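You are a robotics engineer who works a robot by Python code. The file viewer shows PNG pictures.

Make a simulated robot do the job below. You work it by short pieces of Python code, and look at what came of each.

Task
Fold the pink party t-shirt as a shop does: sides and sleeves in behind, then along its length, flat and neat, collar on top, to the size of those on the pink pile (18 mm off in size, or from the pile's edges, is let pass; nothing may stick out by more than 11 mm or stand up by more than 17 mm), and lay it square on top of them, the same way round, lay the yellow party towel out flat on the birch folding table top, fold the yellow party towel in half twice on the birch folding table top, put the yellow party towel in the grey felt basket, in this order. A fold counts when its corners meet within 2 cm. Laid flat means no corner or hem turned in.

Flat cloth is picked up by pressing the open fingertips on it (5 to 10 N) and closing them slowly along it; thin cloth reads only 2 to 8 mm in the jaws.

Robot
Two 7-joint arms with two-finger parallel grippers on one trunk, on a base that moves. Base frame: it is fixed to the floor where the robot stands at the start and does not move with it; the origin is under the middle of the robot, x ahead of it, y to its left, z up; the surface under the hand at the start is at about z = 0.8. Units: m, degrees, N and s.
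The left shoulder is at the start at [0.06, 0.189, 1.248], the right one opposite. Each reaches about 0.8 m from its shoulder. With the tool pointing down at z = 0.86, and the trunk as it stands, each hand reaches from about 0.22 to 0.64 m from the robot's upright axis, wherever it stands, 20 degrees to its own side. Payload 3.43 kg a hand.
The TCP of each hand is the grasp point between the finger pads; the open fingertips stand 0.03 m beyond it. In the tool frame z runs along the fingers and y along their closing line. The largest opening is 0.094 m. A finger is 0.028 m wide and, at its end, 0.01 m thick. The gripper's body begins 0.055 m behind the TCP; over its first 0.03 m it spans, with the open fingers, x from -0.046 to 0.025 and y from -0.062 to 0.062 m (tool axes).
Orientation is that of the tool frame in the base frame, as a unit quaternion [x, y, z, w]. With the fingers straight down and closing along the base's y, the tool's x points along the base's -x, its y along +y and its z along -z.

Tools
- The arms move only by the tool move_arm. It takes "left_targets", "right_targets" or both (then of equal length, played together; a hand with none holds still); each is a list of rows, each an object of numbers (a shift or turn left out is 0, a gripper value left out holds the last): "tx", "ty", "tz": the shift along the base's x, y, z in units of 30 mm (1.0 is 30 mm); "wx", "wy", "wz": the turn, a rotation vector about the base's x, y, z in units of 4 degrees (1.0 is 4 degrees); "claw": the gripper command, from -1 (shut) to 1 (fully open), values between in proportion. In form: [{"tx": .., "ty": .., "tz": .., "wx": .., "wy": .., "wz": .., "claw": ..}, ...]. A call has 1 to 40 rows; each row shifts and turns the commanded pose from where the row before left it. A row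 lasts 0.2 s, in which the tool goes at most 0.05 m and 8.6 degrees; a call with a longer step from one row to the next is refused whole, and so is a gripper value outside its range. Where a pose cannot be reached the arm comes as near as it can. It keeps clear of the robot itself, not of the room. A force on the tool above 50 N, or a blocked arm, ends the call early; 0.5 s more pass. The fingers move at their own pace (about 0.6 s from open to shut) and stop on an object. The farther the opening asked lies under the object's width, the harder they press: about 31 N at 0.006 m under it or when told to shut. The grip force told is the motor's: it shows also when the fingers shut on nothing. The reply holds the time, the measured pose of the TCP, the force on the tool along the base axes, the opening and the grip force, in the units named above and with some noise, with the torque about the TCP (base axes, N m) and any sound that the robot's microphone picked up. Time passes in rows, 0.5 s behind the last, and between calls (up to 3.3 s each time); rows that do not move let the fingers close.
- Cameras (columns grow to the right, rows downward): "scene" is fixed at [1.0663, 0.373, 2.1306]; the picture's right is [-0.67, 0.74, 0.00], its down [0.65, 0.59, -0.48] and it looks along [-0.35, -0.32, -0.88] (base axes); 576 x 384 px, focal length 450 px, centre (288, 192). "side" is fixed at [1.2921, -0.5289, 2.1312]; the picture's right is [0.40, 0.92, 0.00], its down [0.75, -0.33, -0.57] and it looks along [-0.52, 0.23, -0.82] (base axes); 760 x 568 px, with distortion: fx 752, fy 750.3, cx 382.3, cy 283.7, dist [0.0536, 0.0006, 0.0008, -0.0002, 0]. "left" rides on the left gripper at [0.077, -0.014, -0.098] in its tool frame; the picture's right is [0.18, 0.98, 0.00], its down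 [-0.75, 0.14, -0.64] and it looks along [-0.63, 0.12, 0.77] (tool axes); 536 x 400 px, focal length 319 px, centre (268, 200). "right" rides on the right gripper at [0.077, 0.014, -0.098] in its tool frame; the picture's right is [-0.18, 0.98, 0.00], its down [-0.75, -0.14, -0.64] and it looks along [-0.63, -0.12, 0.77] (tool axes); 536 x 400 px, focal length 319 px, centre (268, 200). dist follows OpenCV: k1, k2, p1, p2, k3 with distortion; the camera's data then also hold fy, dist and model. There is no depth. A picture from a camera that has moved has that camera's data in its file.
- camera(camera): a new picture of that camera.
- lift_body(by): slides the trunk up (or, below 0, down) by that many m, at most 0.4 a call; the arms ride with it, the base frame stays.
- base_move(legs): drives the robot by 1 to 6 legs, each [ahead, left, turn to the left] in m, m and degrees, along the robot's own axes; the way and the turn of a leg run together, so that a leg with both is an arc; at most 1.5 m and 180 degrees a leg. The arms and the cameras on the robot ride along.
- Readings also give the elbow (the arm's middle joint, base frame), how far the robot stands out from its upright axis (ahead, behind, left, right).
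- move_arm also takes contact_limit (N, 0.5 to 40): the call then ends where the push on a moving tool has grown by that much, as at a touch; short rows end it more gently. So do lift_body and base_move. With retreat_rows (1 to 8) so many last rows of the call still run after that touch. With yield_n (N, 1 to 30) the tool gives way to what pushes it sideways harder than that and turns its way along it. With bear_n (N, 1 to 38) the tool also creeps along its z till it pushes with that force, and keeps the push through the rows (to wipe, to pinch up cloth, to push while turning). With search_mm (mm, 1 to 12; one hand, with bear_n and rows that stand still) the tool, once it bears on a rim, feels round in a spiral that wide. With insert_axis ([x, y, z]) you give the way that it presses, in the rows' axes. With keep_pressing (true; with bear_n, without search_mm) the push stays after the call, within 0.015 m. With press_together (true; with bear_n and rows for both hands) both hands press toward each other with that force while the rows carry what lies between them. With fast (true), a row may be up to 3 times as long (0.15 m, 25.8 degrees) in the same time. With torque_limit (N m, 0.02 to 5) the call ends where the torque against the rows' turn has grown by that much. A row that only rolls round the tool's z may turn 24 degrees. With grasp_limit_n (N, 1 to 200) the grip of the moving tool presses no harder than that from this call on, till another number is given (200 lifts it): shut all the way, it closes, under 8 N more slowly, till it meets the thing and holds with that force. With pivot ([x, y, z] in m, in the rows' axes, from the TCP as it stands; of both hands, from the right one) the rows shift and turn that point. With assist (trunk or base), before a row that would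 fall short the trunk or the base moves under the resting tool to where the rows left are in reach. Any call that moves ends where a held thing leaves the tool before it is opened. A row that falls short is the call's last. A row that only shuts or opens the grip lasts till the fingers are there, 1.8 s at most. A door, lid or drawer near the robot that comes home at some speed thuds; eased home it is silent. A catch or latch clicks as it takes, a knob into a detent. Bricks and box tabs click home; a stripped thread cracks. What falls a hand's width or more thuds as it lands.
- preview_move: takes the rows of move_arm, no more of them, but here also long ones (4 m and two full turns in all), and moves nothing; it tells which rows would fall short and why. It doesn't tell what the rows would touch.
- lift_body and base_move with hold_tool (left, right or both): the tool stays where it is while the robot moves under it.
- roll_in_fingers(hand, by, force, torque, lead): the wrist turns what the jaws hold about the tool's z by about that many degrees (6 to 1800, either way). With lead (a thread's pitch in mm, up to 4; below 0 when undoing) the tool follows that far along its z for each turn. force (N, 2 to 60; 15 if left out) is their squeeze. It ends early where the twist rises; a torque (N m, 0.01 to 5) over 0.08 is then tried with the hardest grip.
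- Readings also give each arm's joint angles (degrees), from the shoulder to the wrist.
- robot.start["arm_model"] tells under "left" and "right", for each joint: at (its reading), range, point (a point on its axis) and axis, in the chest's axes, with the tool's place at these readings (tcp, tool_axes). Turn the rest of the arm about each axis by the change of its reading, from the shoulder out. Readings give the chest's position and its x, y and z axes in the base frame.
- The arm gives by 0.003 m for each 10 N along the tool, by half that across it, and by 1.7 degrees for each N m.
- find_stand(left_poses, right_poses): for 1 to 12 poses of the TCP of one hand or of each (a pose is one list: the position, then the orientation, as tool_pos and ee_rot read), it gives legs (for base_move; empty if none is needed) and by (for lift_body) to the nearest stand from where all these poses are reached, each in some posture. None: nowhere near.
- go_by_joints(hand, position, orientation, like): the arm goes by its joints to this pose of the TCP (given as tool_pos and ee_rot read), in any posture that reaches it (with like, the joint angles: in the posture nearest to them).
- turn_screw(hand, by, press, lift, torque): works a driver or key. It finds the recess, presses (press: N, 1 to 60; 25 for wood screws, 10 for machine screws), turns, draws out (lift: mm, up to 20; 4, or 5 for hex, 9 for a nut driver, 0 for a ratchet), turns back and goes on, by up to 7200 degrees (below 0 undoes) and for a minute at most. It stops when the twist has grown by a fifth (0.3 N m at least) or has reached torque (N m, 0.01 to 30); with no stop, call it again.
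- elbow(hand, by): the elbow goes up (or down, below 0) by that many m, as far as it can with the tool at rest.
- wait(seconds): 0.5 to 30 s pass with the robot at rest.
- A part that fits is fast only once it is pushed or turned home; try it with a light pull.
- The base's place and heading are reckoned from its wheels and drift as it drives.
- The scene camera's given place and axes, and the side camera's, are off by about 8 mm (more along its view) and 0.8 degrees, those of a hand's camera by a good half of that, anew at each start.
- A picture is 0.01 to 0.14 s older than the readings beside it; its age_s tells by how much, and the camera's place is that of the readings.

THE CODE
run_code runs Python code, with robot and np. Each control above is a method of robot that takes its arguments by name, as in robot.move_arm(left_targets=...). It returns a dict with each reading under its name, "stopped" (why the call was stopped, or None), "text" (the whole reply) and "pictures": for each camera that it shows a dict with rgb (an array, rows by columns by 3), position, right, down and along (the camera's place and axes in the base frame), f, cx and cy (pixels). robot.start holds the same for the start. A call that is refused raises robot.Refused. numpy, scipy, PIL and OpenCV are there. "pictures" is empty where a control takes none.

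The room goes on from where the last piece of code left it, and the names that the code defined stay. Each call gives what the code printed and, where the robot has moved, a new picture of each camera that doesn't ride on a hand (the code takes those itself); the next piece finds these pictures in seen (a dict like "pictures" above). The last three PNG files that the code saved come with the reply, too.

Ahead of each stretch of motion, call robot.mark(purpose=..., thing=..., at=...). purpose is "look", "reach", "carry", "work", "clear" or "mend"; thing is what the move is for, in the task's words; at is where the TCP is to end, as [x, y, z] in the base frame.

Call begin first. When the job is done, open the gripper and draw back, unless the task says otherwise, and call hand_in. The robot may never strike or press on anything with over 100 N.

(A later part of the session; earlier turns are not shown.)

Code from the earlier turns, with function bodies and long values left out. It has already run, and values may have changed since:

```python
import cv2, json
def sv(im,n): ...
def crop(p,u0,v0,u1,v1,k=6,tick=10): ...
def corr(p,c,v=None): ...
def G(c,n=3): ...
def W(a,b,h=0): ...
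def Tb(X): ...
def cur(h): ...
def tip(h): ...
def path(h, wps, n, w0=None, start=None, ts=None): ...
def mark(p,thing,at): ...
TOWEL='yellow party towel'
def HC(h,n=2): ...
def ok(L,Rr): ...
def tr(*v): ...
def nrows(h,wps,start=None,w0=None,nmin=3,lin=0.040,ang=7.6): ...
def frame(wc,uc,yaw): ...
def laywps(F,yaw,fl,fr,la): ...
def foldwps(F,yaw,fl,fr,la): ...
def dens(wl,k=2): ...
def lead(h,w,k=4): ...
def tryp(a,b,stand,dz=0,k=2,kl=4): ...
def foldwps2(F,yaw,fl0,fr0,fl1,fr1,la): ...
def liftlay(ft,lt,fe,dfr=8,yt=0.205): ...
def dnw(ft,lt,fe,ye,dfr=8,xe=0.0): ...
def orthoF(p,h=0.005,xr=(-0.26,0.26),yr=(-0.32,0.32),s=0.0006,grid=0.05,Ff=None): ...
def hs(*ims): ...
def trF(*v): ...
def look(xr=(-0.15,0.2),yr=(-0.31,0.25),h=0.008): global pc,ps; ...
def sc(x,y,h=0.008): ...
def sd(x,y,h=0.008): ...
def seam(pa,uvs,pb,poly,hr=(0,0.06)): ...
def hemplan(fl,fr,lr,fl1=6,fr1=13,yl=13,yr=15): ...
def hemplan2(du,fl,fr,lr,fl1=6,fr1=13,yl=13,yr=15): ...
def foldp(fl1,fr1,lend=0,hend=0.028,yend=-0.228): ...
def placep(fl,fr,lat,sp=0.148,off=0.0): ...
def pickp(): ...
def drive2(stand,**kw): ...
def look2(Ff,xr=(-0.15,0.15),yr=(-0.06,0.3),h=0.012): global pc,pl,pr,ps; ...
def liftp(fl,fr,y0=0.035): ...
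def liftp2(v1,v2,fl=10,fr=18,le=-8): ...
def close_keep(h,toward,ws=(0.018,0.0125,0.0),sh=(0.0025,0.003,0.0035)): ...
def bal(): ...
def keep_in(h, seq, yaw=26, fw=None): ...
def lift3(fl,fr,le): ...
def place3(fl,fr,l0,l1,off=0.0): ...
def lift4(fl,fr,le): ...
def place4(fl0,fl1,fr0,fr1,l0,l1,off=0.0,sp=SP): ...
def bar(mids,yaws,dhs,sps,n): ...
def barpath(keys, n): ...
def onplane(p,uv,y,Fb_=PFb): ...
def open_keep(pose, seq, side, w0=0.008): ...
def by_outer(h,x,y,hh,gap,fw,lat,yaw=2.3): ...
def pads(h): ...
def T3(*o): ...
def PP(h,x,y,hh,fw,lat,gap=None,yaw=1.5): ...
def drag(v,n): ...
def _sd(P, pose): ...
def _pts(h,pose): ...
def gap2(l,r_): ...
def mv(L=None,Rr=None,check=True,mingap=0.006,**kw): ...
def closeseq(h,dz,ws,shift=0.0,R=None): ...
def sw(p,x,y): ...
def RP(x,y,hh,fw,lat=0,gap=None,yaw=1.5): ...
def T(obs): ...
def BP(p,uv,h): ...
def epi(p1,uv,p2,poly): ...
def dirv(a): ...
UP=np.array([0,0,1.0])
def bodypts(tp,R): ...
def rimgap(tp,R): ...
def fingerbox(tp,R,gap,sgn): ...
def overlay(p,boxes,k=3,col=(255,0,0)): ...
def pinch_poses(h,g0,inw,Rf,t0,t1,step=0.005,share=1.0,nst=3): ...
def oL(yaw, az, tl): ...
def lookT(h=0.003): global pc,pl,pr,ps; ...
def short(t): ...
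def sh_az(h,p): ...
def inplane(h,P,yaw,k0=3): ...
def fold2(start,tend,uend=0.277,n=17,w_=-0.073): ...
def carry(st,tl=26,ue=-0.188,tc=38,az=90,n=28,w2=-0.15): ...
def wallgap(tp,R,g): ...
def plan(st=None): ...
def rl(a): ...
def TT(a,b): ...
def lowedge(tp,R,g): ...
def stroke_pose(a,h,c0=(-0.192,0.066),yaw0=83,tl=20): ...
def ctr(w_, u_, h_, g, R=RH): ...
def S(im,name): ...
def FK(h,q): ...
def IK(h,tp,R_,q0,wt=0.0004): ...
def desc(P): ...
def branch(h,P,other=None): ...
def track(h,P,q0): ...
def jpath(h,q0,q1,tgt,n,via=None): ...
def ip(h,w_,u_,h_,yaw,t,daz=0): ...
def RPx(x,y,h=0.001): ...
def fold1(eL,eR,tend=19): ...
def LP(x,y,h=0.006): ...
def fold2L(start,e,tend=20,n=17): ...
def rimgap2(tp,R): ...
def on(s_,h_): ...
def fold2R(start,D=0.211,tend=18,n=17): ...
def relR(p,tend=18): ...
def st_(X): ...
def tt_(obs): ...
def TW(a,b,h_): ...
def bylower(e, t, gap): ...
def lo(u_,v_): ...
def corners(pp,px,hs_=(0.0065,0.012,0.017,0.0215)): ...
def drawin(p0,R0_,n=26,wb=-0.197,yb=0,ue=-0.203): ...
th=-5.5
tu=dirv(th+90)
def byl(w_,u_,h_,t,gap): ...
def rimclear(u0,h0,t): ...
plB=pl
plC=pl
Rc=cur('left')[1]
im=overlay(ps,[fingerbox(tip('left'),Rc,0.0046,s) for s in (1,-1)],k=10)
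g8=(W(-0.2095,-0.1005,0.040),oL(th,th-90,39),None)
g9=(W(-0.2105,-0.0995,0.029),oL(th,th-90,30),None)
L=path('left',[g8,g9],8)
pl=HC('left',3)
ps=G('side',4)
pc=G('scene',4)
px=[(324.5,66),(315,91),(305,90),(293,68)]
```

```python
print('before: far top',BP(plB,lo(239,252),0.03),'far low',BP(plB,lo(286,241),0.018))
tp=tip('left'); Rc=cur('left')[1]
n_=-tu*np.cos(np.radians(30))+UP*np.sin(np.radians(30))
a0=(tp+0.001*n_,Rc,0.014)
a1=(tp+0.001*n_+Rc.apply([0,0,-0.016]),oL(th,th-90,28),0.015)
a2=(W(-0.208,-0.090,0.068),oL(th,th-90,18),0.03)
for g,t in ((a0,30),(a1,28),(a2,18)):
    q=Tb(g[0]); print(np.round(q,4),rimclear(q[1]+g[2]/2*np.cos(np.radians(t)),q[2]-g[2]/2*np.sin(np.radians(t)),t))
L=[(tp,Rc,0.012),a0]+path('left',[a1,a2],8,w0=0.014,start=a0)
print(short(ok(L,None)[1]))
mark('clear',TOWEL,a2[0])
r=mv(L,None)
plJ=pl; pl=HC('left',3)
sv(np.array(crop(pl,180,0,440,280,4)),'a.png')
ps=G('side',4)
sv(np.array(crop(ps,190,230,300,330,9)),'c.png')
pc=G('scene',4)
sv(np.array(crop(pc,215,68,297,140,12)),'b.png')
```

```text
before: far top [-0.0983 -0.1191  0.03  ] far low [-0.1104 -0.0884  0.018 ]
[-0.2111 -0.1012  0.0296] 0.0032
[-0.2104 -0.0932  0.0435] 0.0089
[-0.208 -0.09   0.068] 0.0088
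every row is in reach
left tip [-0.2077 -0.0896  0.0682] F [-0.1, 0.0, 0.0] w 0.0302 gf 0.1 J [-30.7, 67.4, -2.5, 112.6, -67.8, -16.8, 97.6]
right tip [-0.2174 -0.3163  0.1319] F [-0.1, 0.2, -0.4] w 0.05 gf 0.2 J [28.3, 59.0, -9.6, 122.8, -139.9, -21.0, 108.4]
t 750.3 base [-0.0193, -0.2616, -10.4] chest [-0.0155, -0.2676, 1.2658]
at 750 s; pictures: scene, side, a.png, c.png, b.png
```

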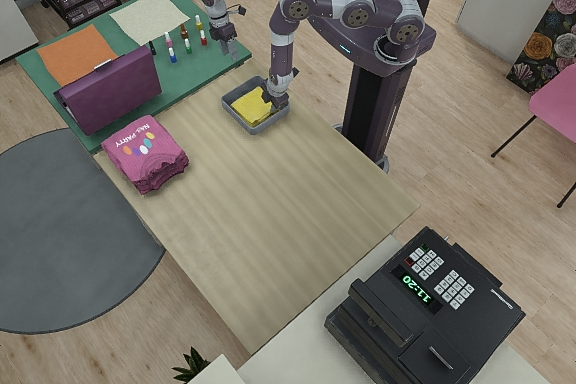

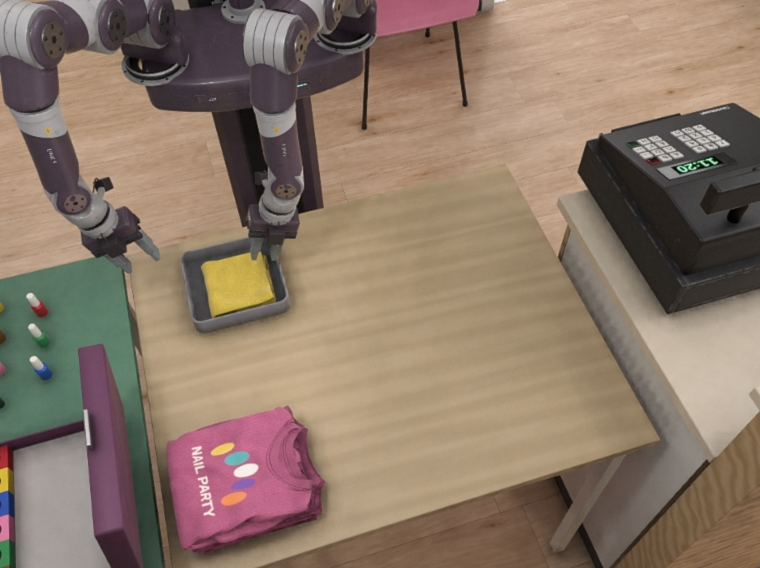

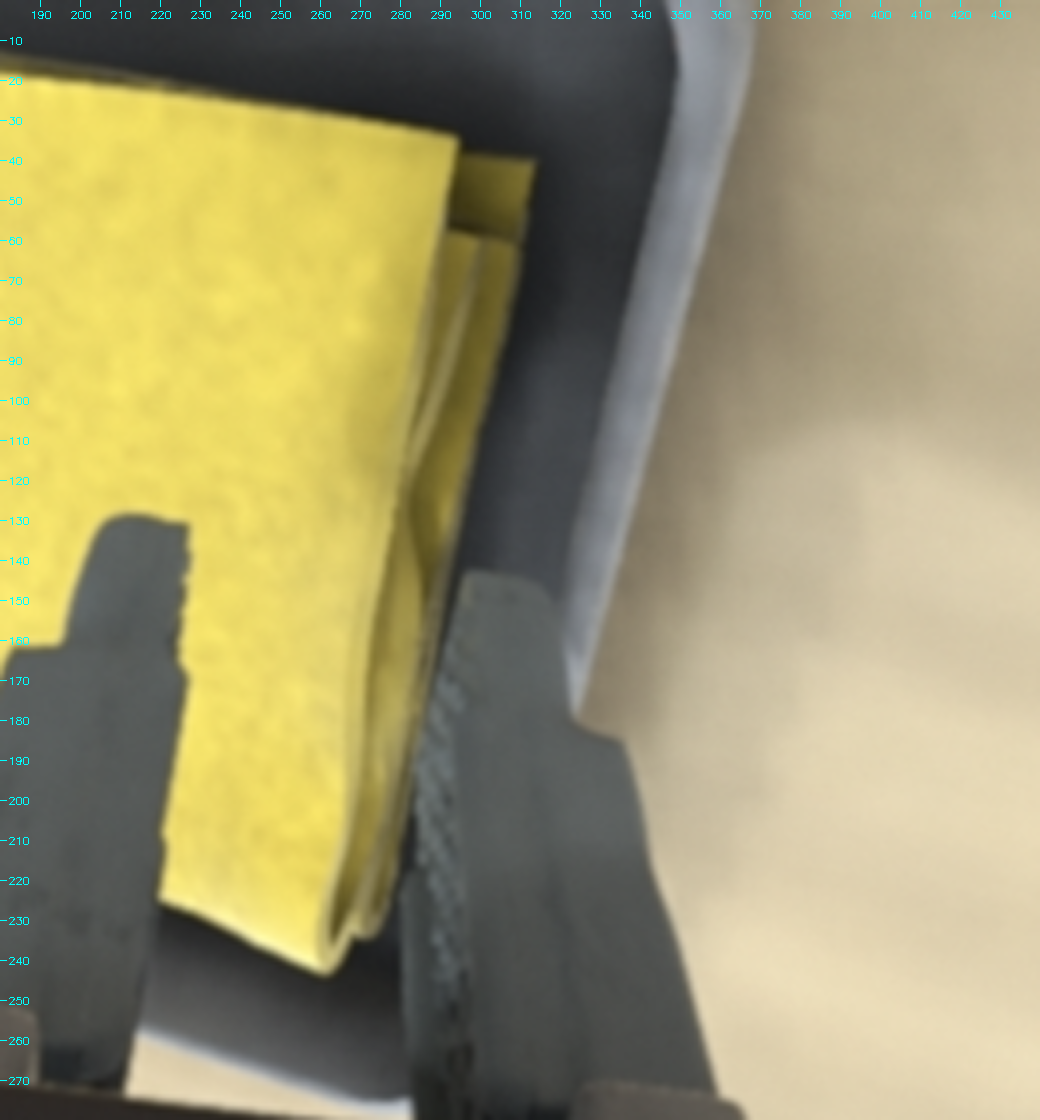

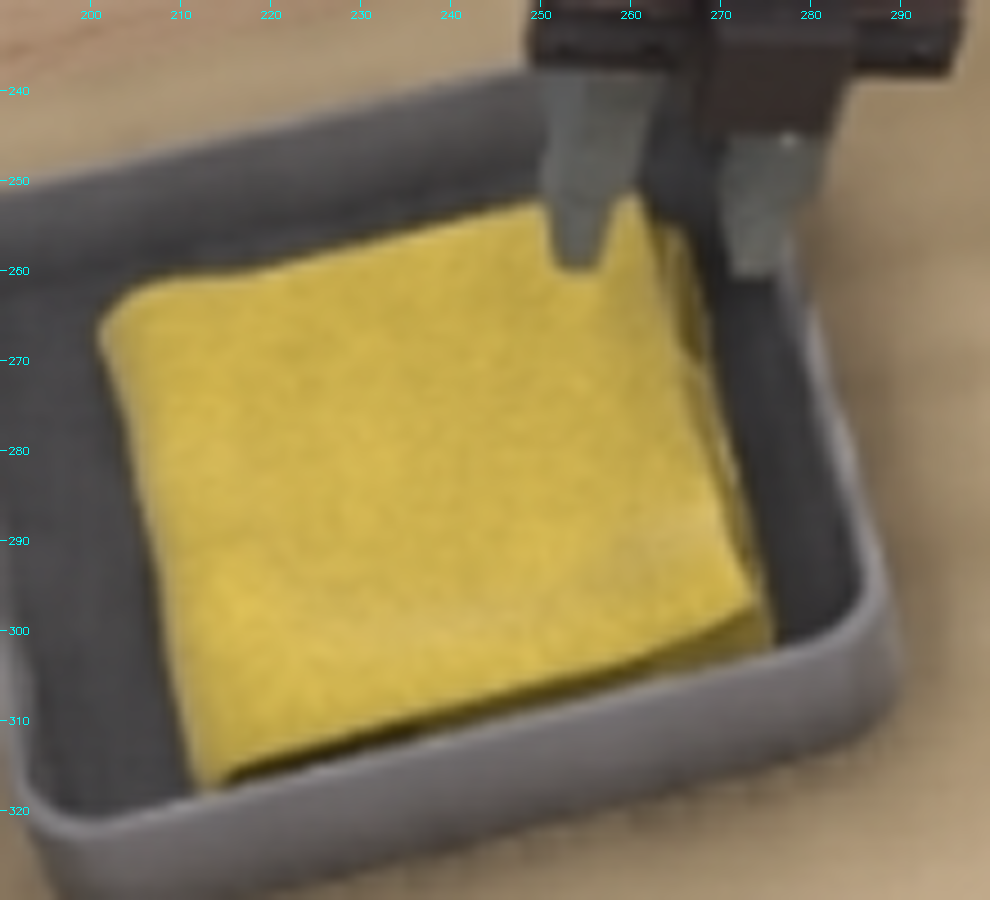

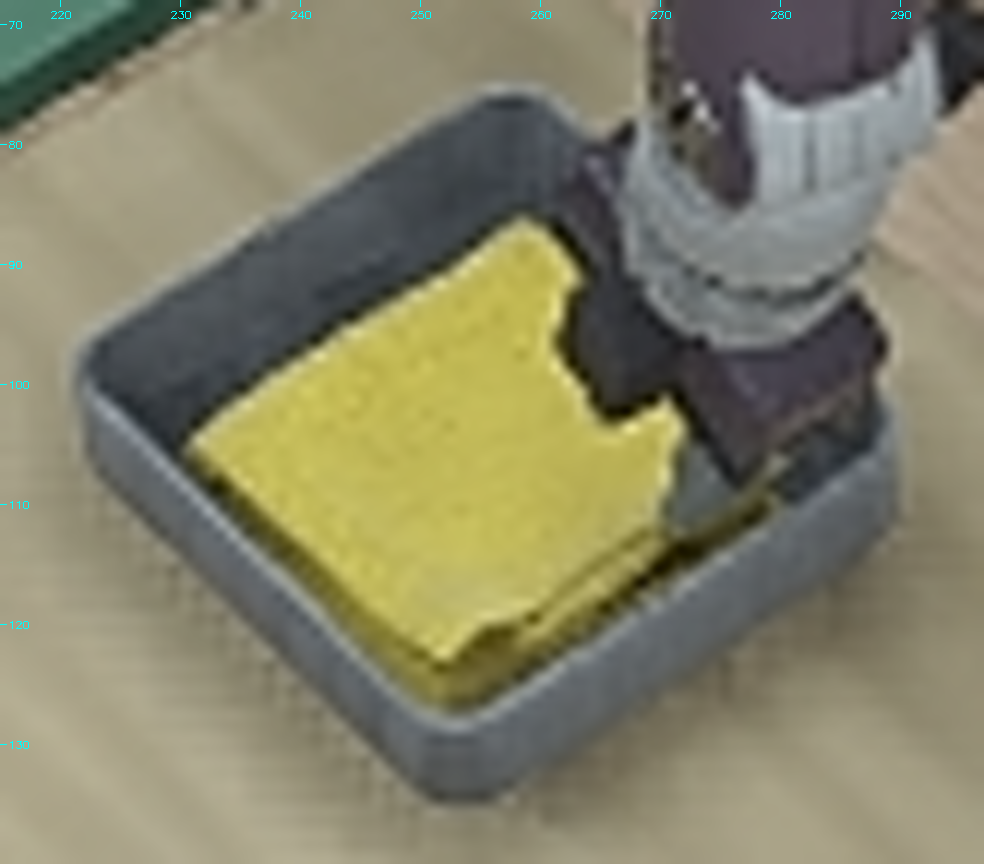

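```python
px=[(314,39.5),(310,59),(300,58.5),(294.5,34)]
C=corners(pl,px,(0.014,0.021,0.026,0.031))
print('c4',T([(pl,lo(294.5,34)),(ps,(260.8,251))]))
print('c1',T([(pl,lo(314,39.5)),(ps,(266,255.5))]))
print('far top',T([(pl,lo(262,242)),(ps,(273.3,297))]),T([(pl,lo(262,242)),(pc,(252,123))]))
print('far low',T([(pl,lo(272,233)),(pc,(253.5,126.6))]),BP(pl,lo(272,233),0.018),BP(pl,lo(262,242),0.032))
sv(np.array(crop(ps,250,240,285,310,14)),'c.png')
sv(pl['rgb'],'a.png')
```

```text
[[-0.2432 -0.1046  0.014 ]
 [-0.2354 -0.103   0.021 ]
 [-0.2356 -0.1074  0.026 ]
 [-0.2468 -0.1119  0.031 ]]
3D 0.0188 plan 0.0145
[[0.     0.0106 0.0145 0.0188]
 [0.0106 0.     0.0067 0.0176]
 [0.0145 0.0067 0.     0.0131]
 [0.0188 0.0176 0.0131 0.    ]]
c4 (array([-0.2561, -0.0885,  0.0292]), [0.0003, 0.0003])
c1 (array([-0.2522, -0.0805,  0.0146]), [0.0002, 0.0002])
far top (array([-0.1229, -0.0887,  0.0402]), [0.0004, 0.0004]) (array([-0.1227, -0.0875,  0.0394]), [0.001, 0.001])
far low (array([-0.1223, -0.0821,  0.026 ]), [0.003, 0.003]) [-0.1122 -0.0865  0.018 ] [-0.1141 -0.0902  0.032 ]
at 750 s; pictures: c.png, a.png
```

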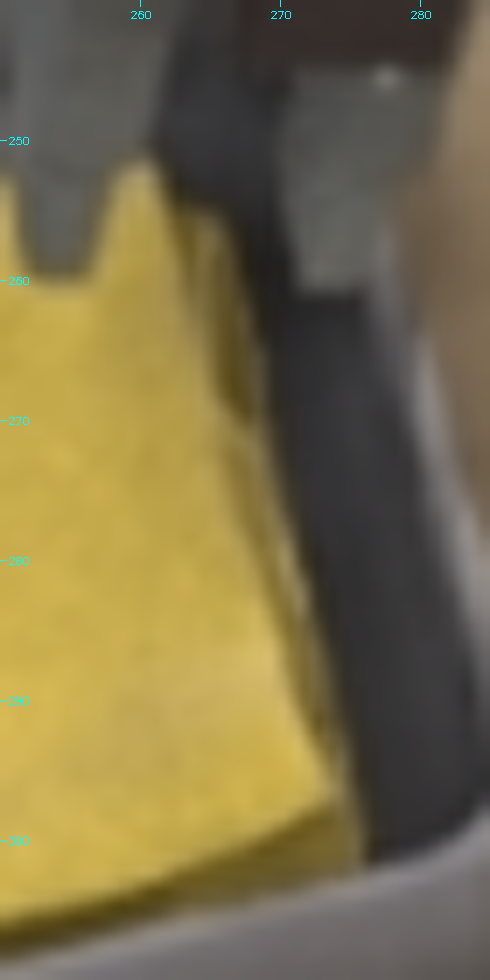

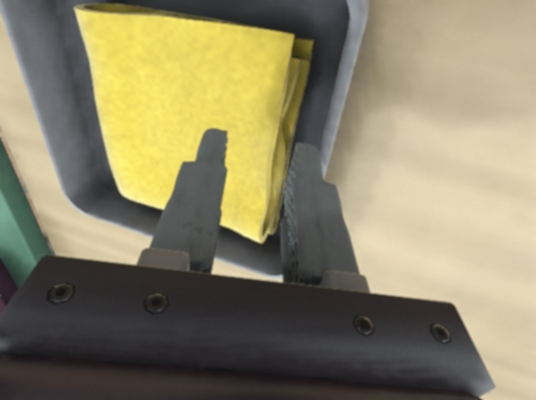

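```python
b1=(W(-0.215,-0.07,0.115),oL(th,th-90,12),0.06)
b2=(W(-0.235,0.02,0.175),oL(th,th-90,8),0.085)
n=nrows('left',[b1,b2])
L=path('left',[b1,b2],n)
print(n,short(ok(L,None)[1]))
mark('clear',TOWEL,b2[0])
r=mv(L,None)
plK=pl; pl=HC('left',3)
sv(pl['rgb'],'a.png')
ps=G('side',4)
sv(np.array(crop(ps,170,220,300,340,8)),'c.png')
sv(np.array(crop(ps,150,390,340,565,5)),'b.png')
```

```text
6 every row is in reach
left tip [-0.2346  0.0195  0.1756] F [0.0, 0.3, -0.1] w 0.0853 gf 0.0 J [-22.8, 44.9, -5.4, 137.3, -91.8, -7.4, 113.0]
right tip [-0.2172 -0.3164  0.1318] F [-0.1, 0.3, -0.5] w 0.05 gf 0.1 J [28.4, 59.1, -9.6, 122.7, -140.0, -21.1, 108.5]
t 752.1 base [-0.0193, -0.2616, -10.4] chest [-0.0154, -0.2672, 1.2658]
at 752 s; pictures: scene, side, a.png, c.png, b.png
```

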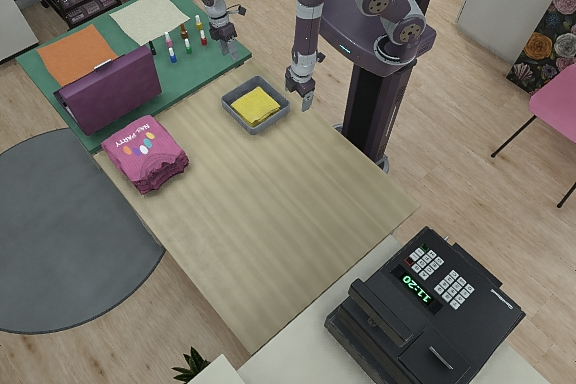

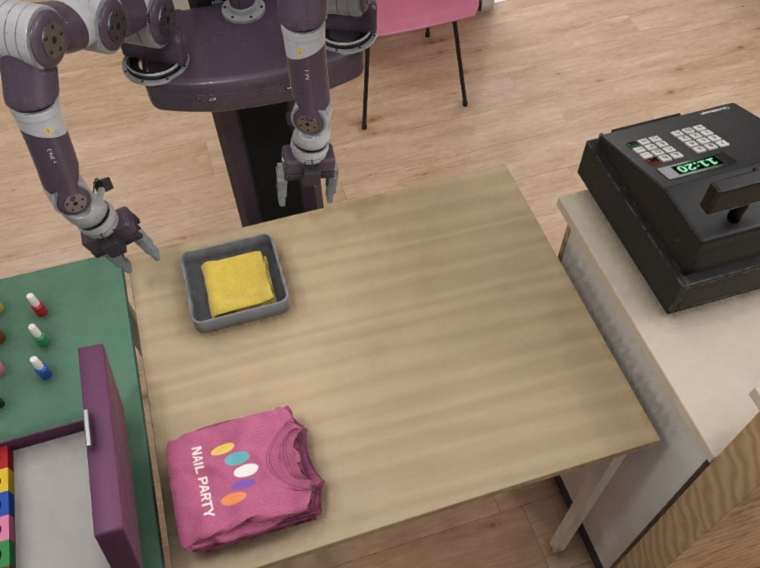

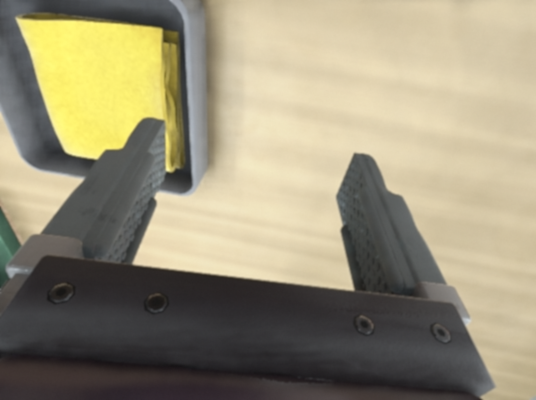

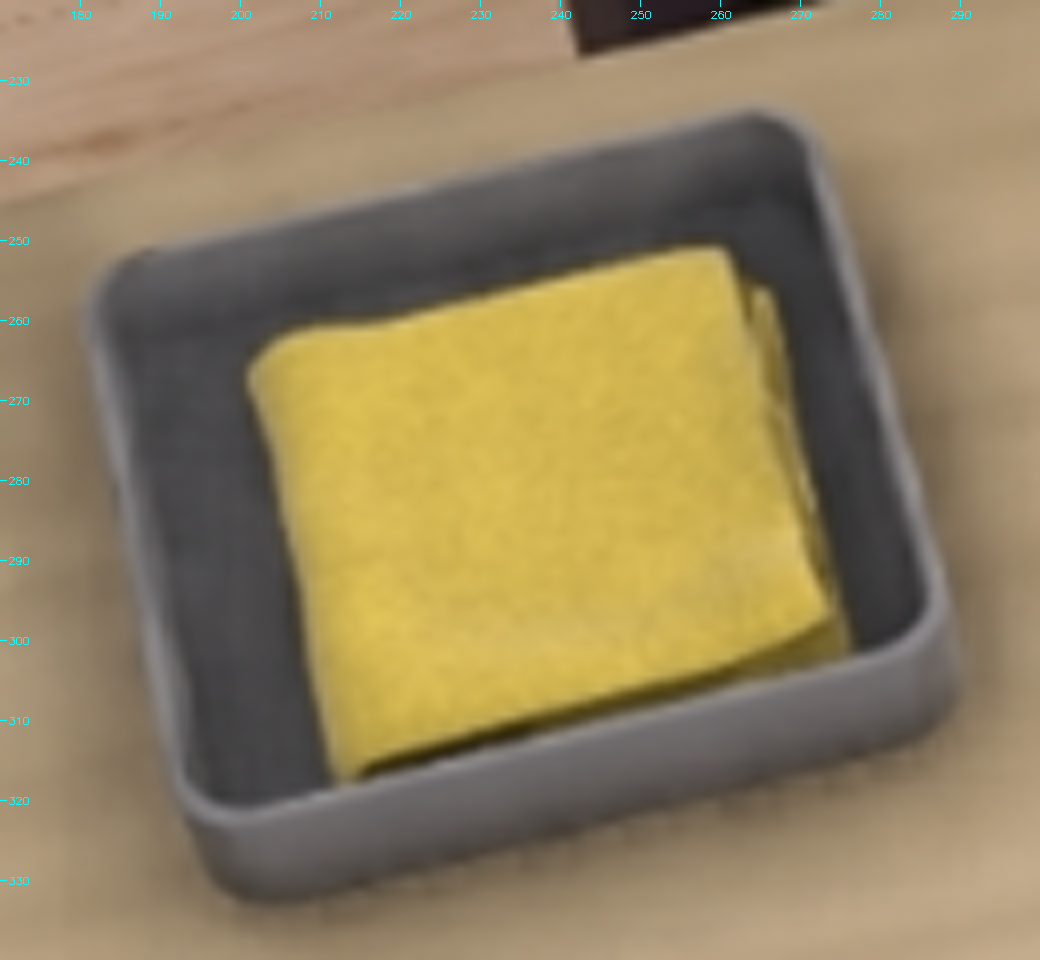

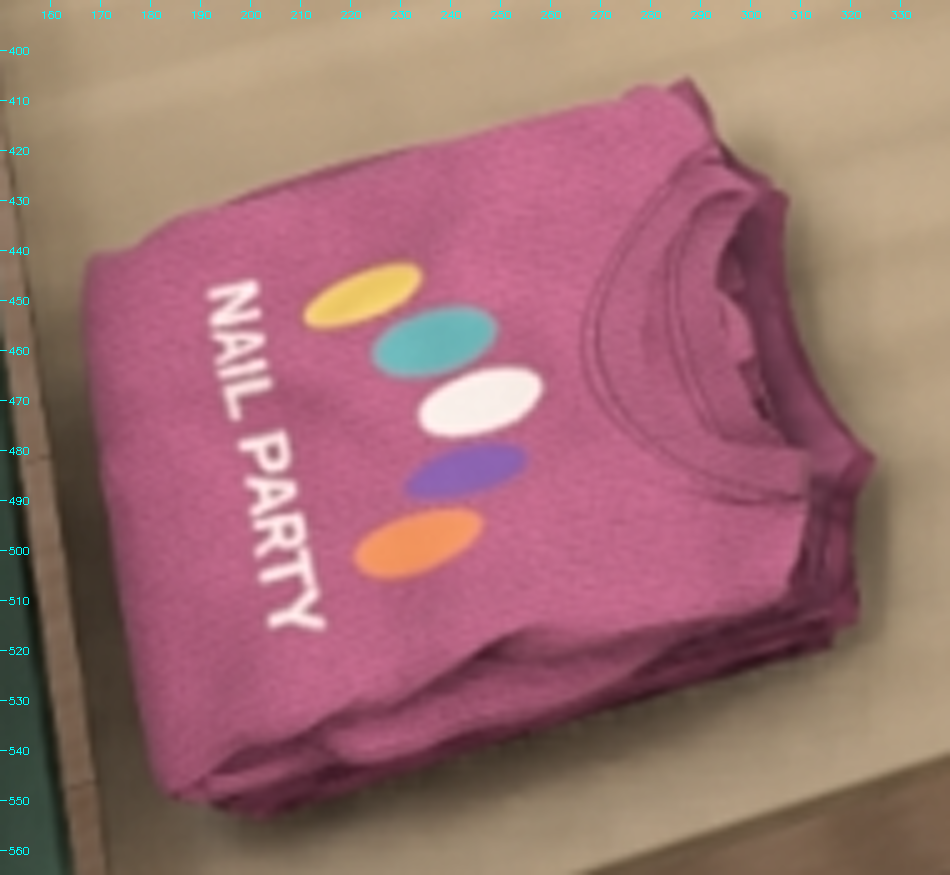

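```python
sv(np.array(crop(pl,130,10,220,190,6)),'a.png')
pc=G('scene',6); ps=G('side',6)
sv(np.array(crop(pc,92,105,200,205,9)),'b.png')
print(np.round(Tb(ps['position']),3),np.round(Tb(pc['position']),3))
s0=corr(robot.start['pictures']['side'],'side') if 'pictures' in robot.start else None
if s0 is not None: sv(np.array(crop(s0,150,390,340,565,5)),'c.png')
```

```text
[ 0.766 -0.113  1.328] [0.445 0.754 1.337]
at 752 s; pictures: a.png, b.png, c.png
```

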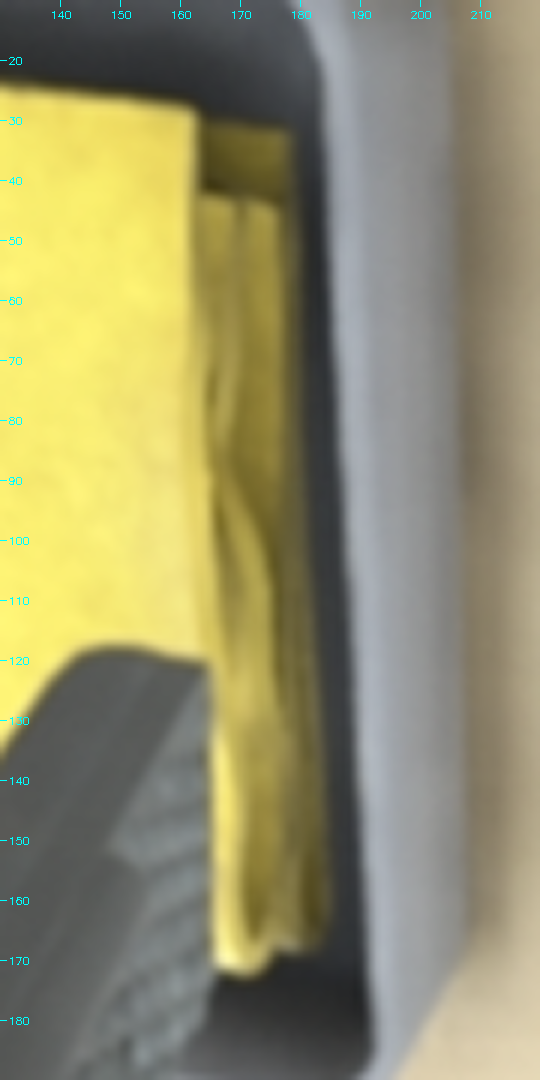

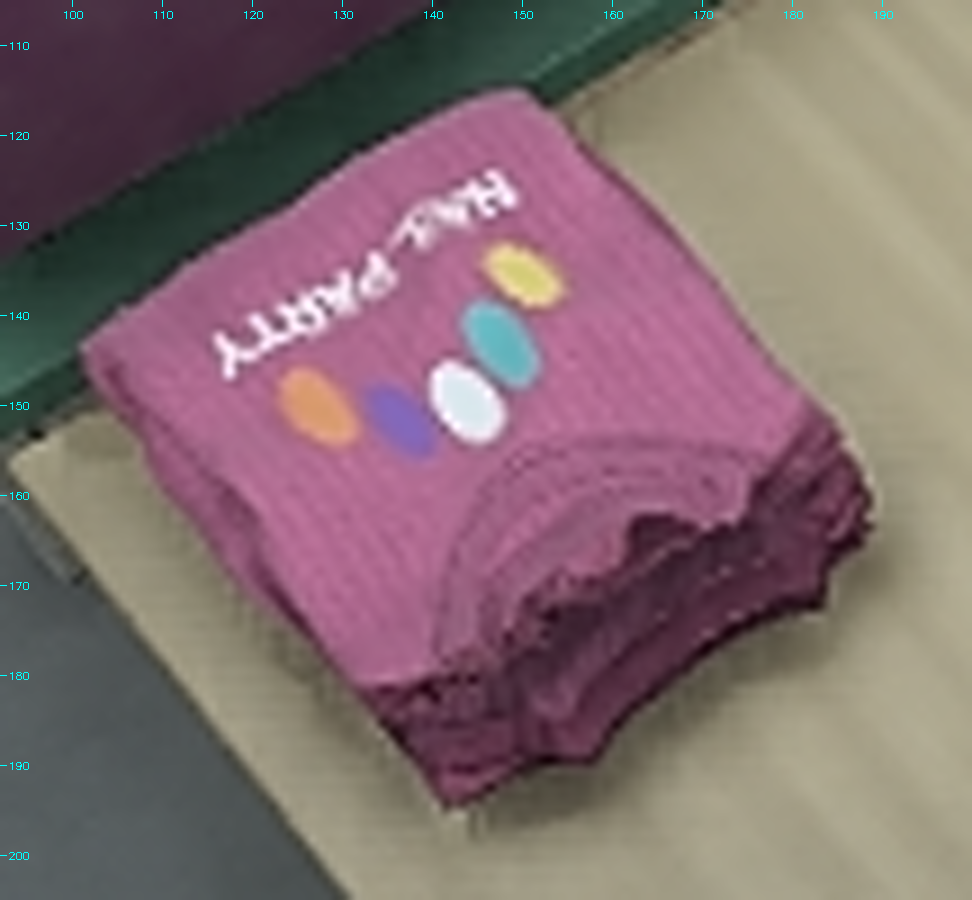

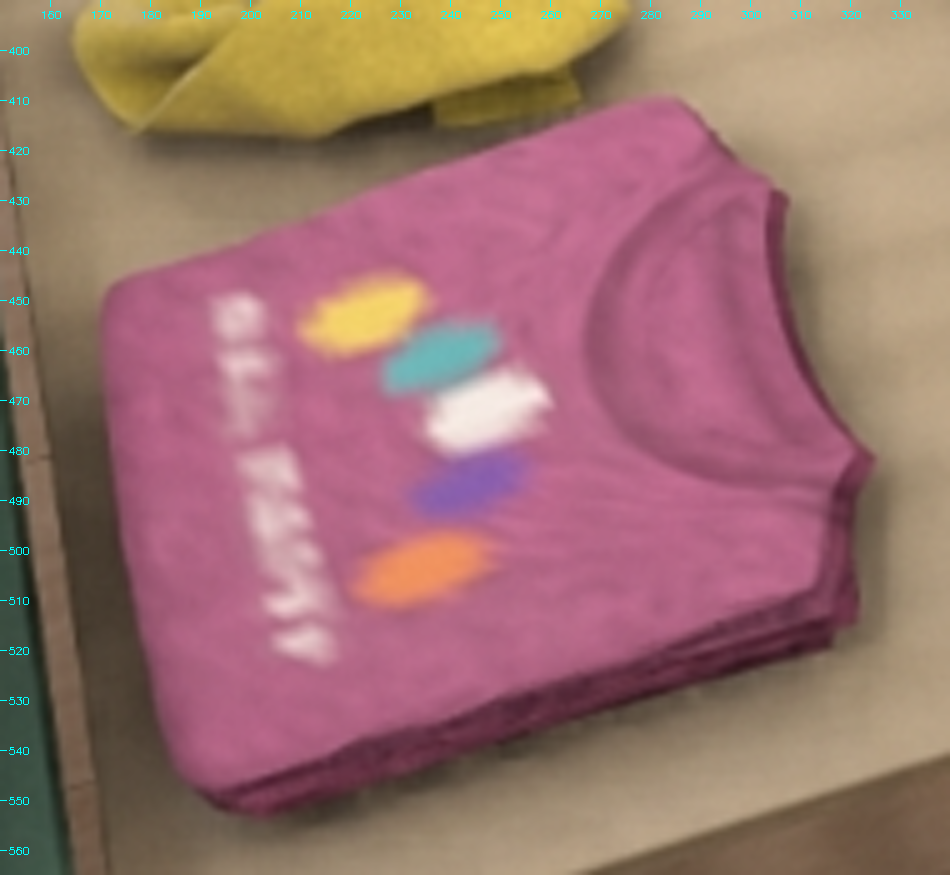

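```python
pxK=[(314,39.5),(310,59),(300,58.5),(294.5,34),(272,233),(262,242)]
pxL=[(178.5,32),(177,44),(170,43.5),(162.5,28),(181,167),(171,171.5)]
X=[]
for a,b in zip(pxK,pxL):
    x,e=T([(plK,lo(*a)),(pl,lo(*b))]); X.append(x); print(x,e)
X=np.array(X); D=X[:4,None]-X[None,:4]
print(np.round(np.linalg.norm(D,axis=2),4)); print('plan',np.round(np.linalg.norm(D[...,:2],axis=2).max(),4),'far',np.round(np.linalg.norm(X[4]-X[5]),4))
s0=robot.start['pictures']['scene']['rgb']; 
sv(np.vstack([cv2.resize(s0,None,fx=1.6,fy=1.6),cv2.resize(pc['rgb'],None,fx=1.6,fy=1.6)]),'a.png')
```

```text
[-0.2469 -0.0824  0.0018] [0.0028, 0.0028]
[-0.2381 -0.082   0.0079] [0.0026, 0.0026]
[-0.2386 -0.087   0.0117] [0.0024, 0.0024]
[-0.2514 -0.0906  0.0165] [0.0022, 0.0022]
[-0.1007 -0.0893  0.0076] [0.001, 0.001]
[-0.1074 -0.0925  0.0274] [0.0015, 0.0015]
[[0.     0.0107 0.0137 0.0174]
 [0.0107 0.     0.0063 0.018 ]
 [0.0137 0.0063 0.     0.0141]
 [0.0174 0.018  0.0141 0.    ]]
plan 0.0158 far 0.0211
at 752 s; pictures: a.png
```

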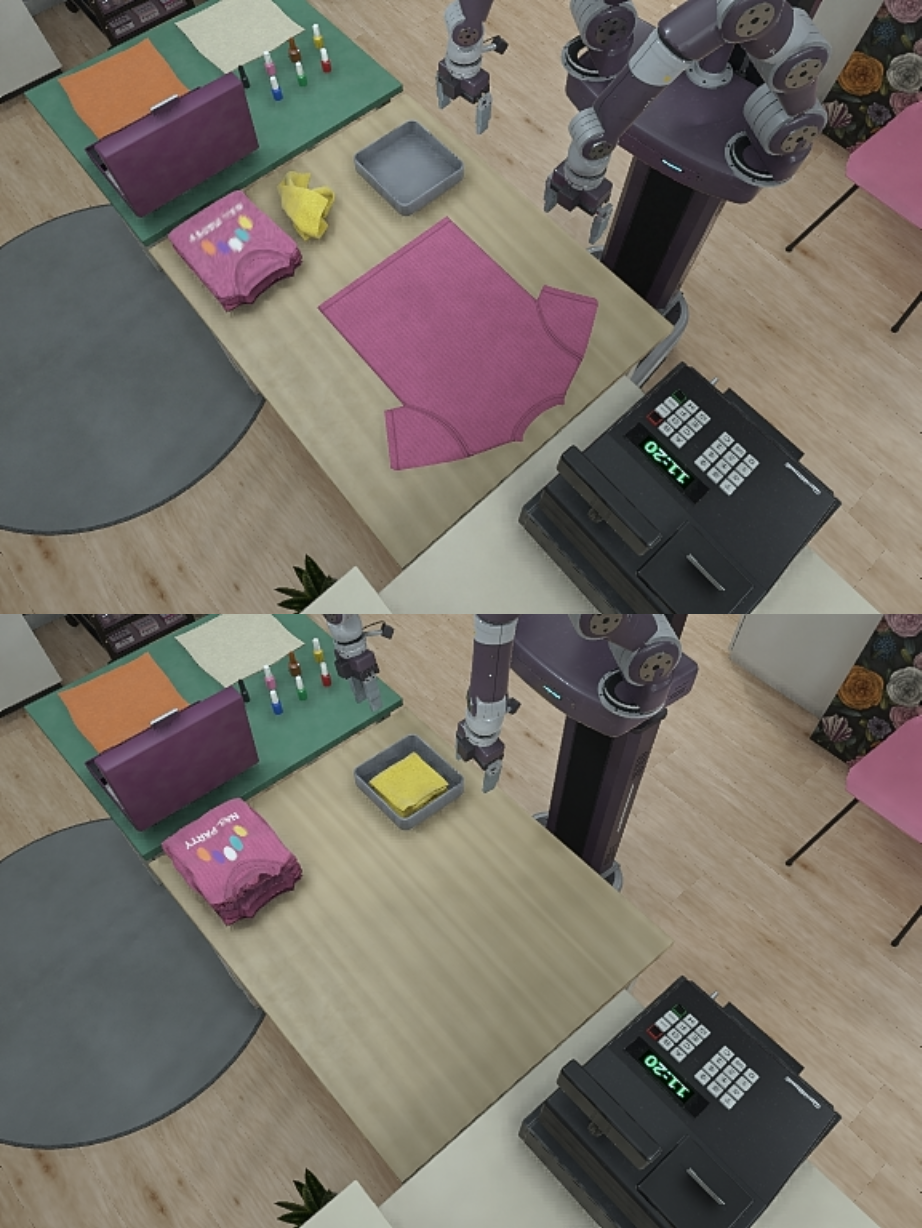

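Request:
hand_in()

```text
Handed in.
```

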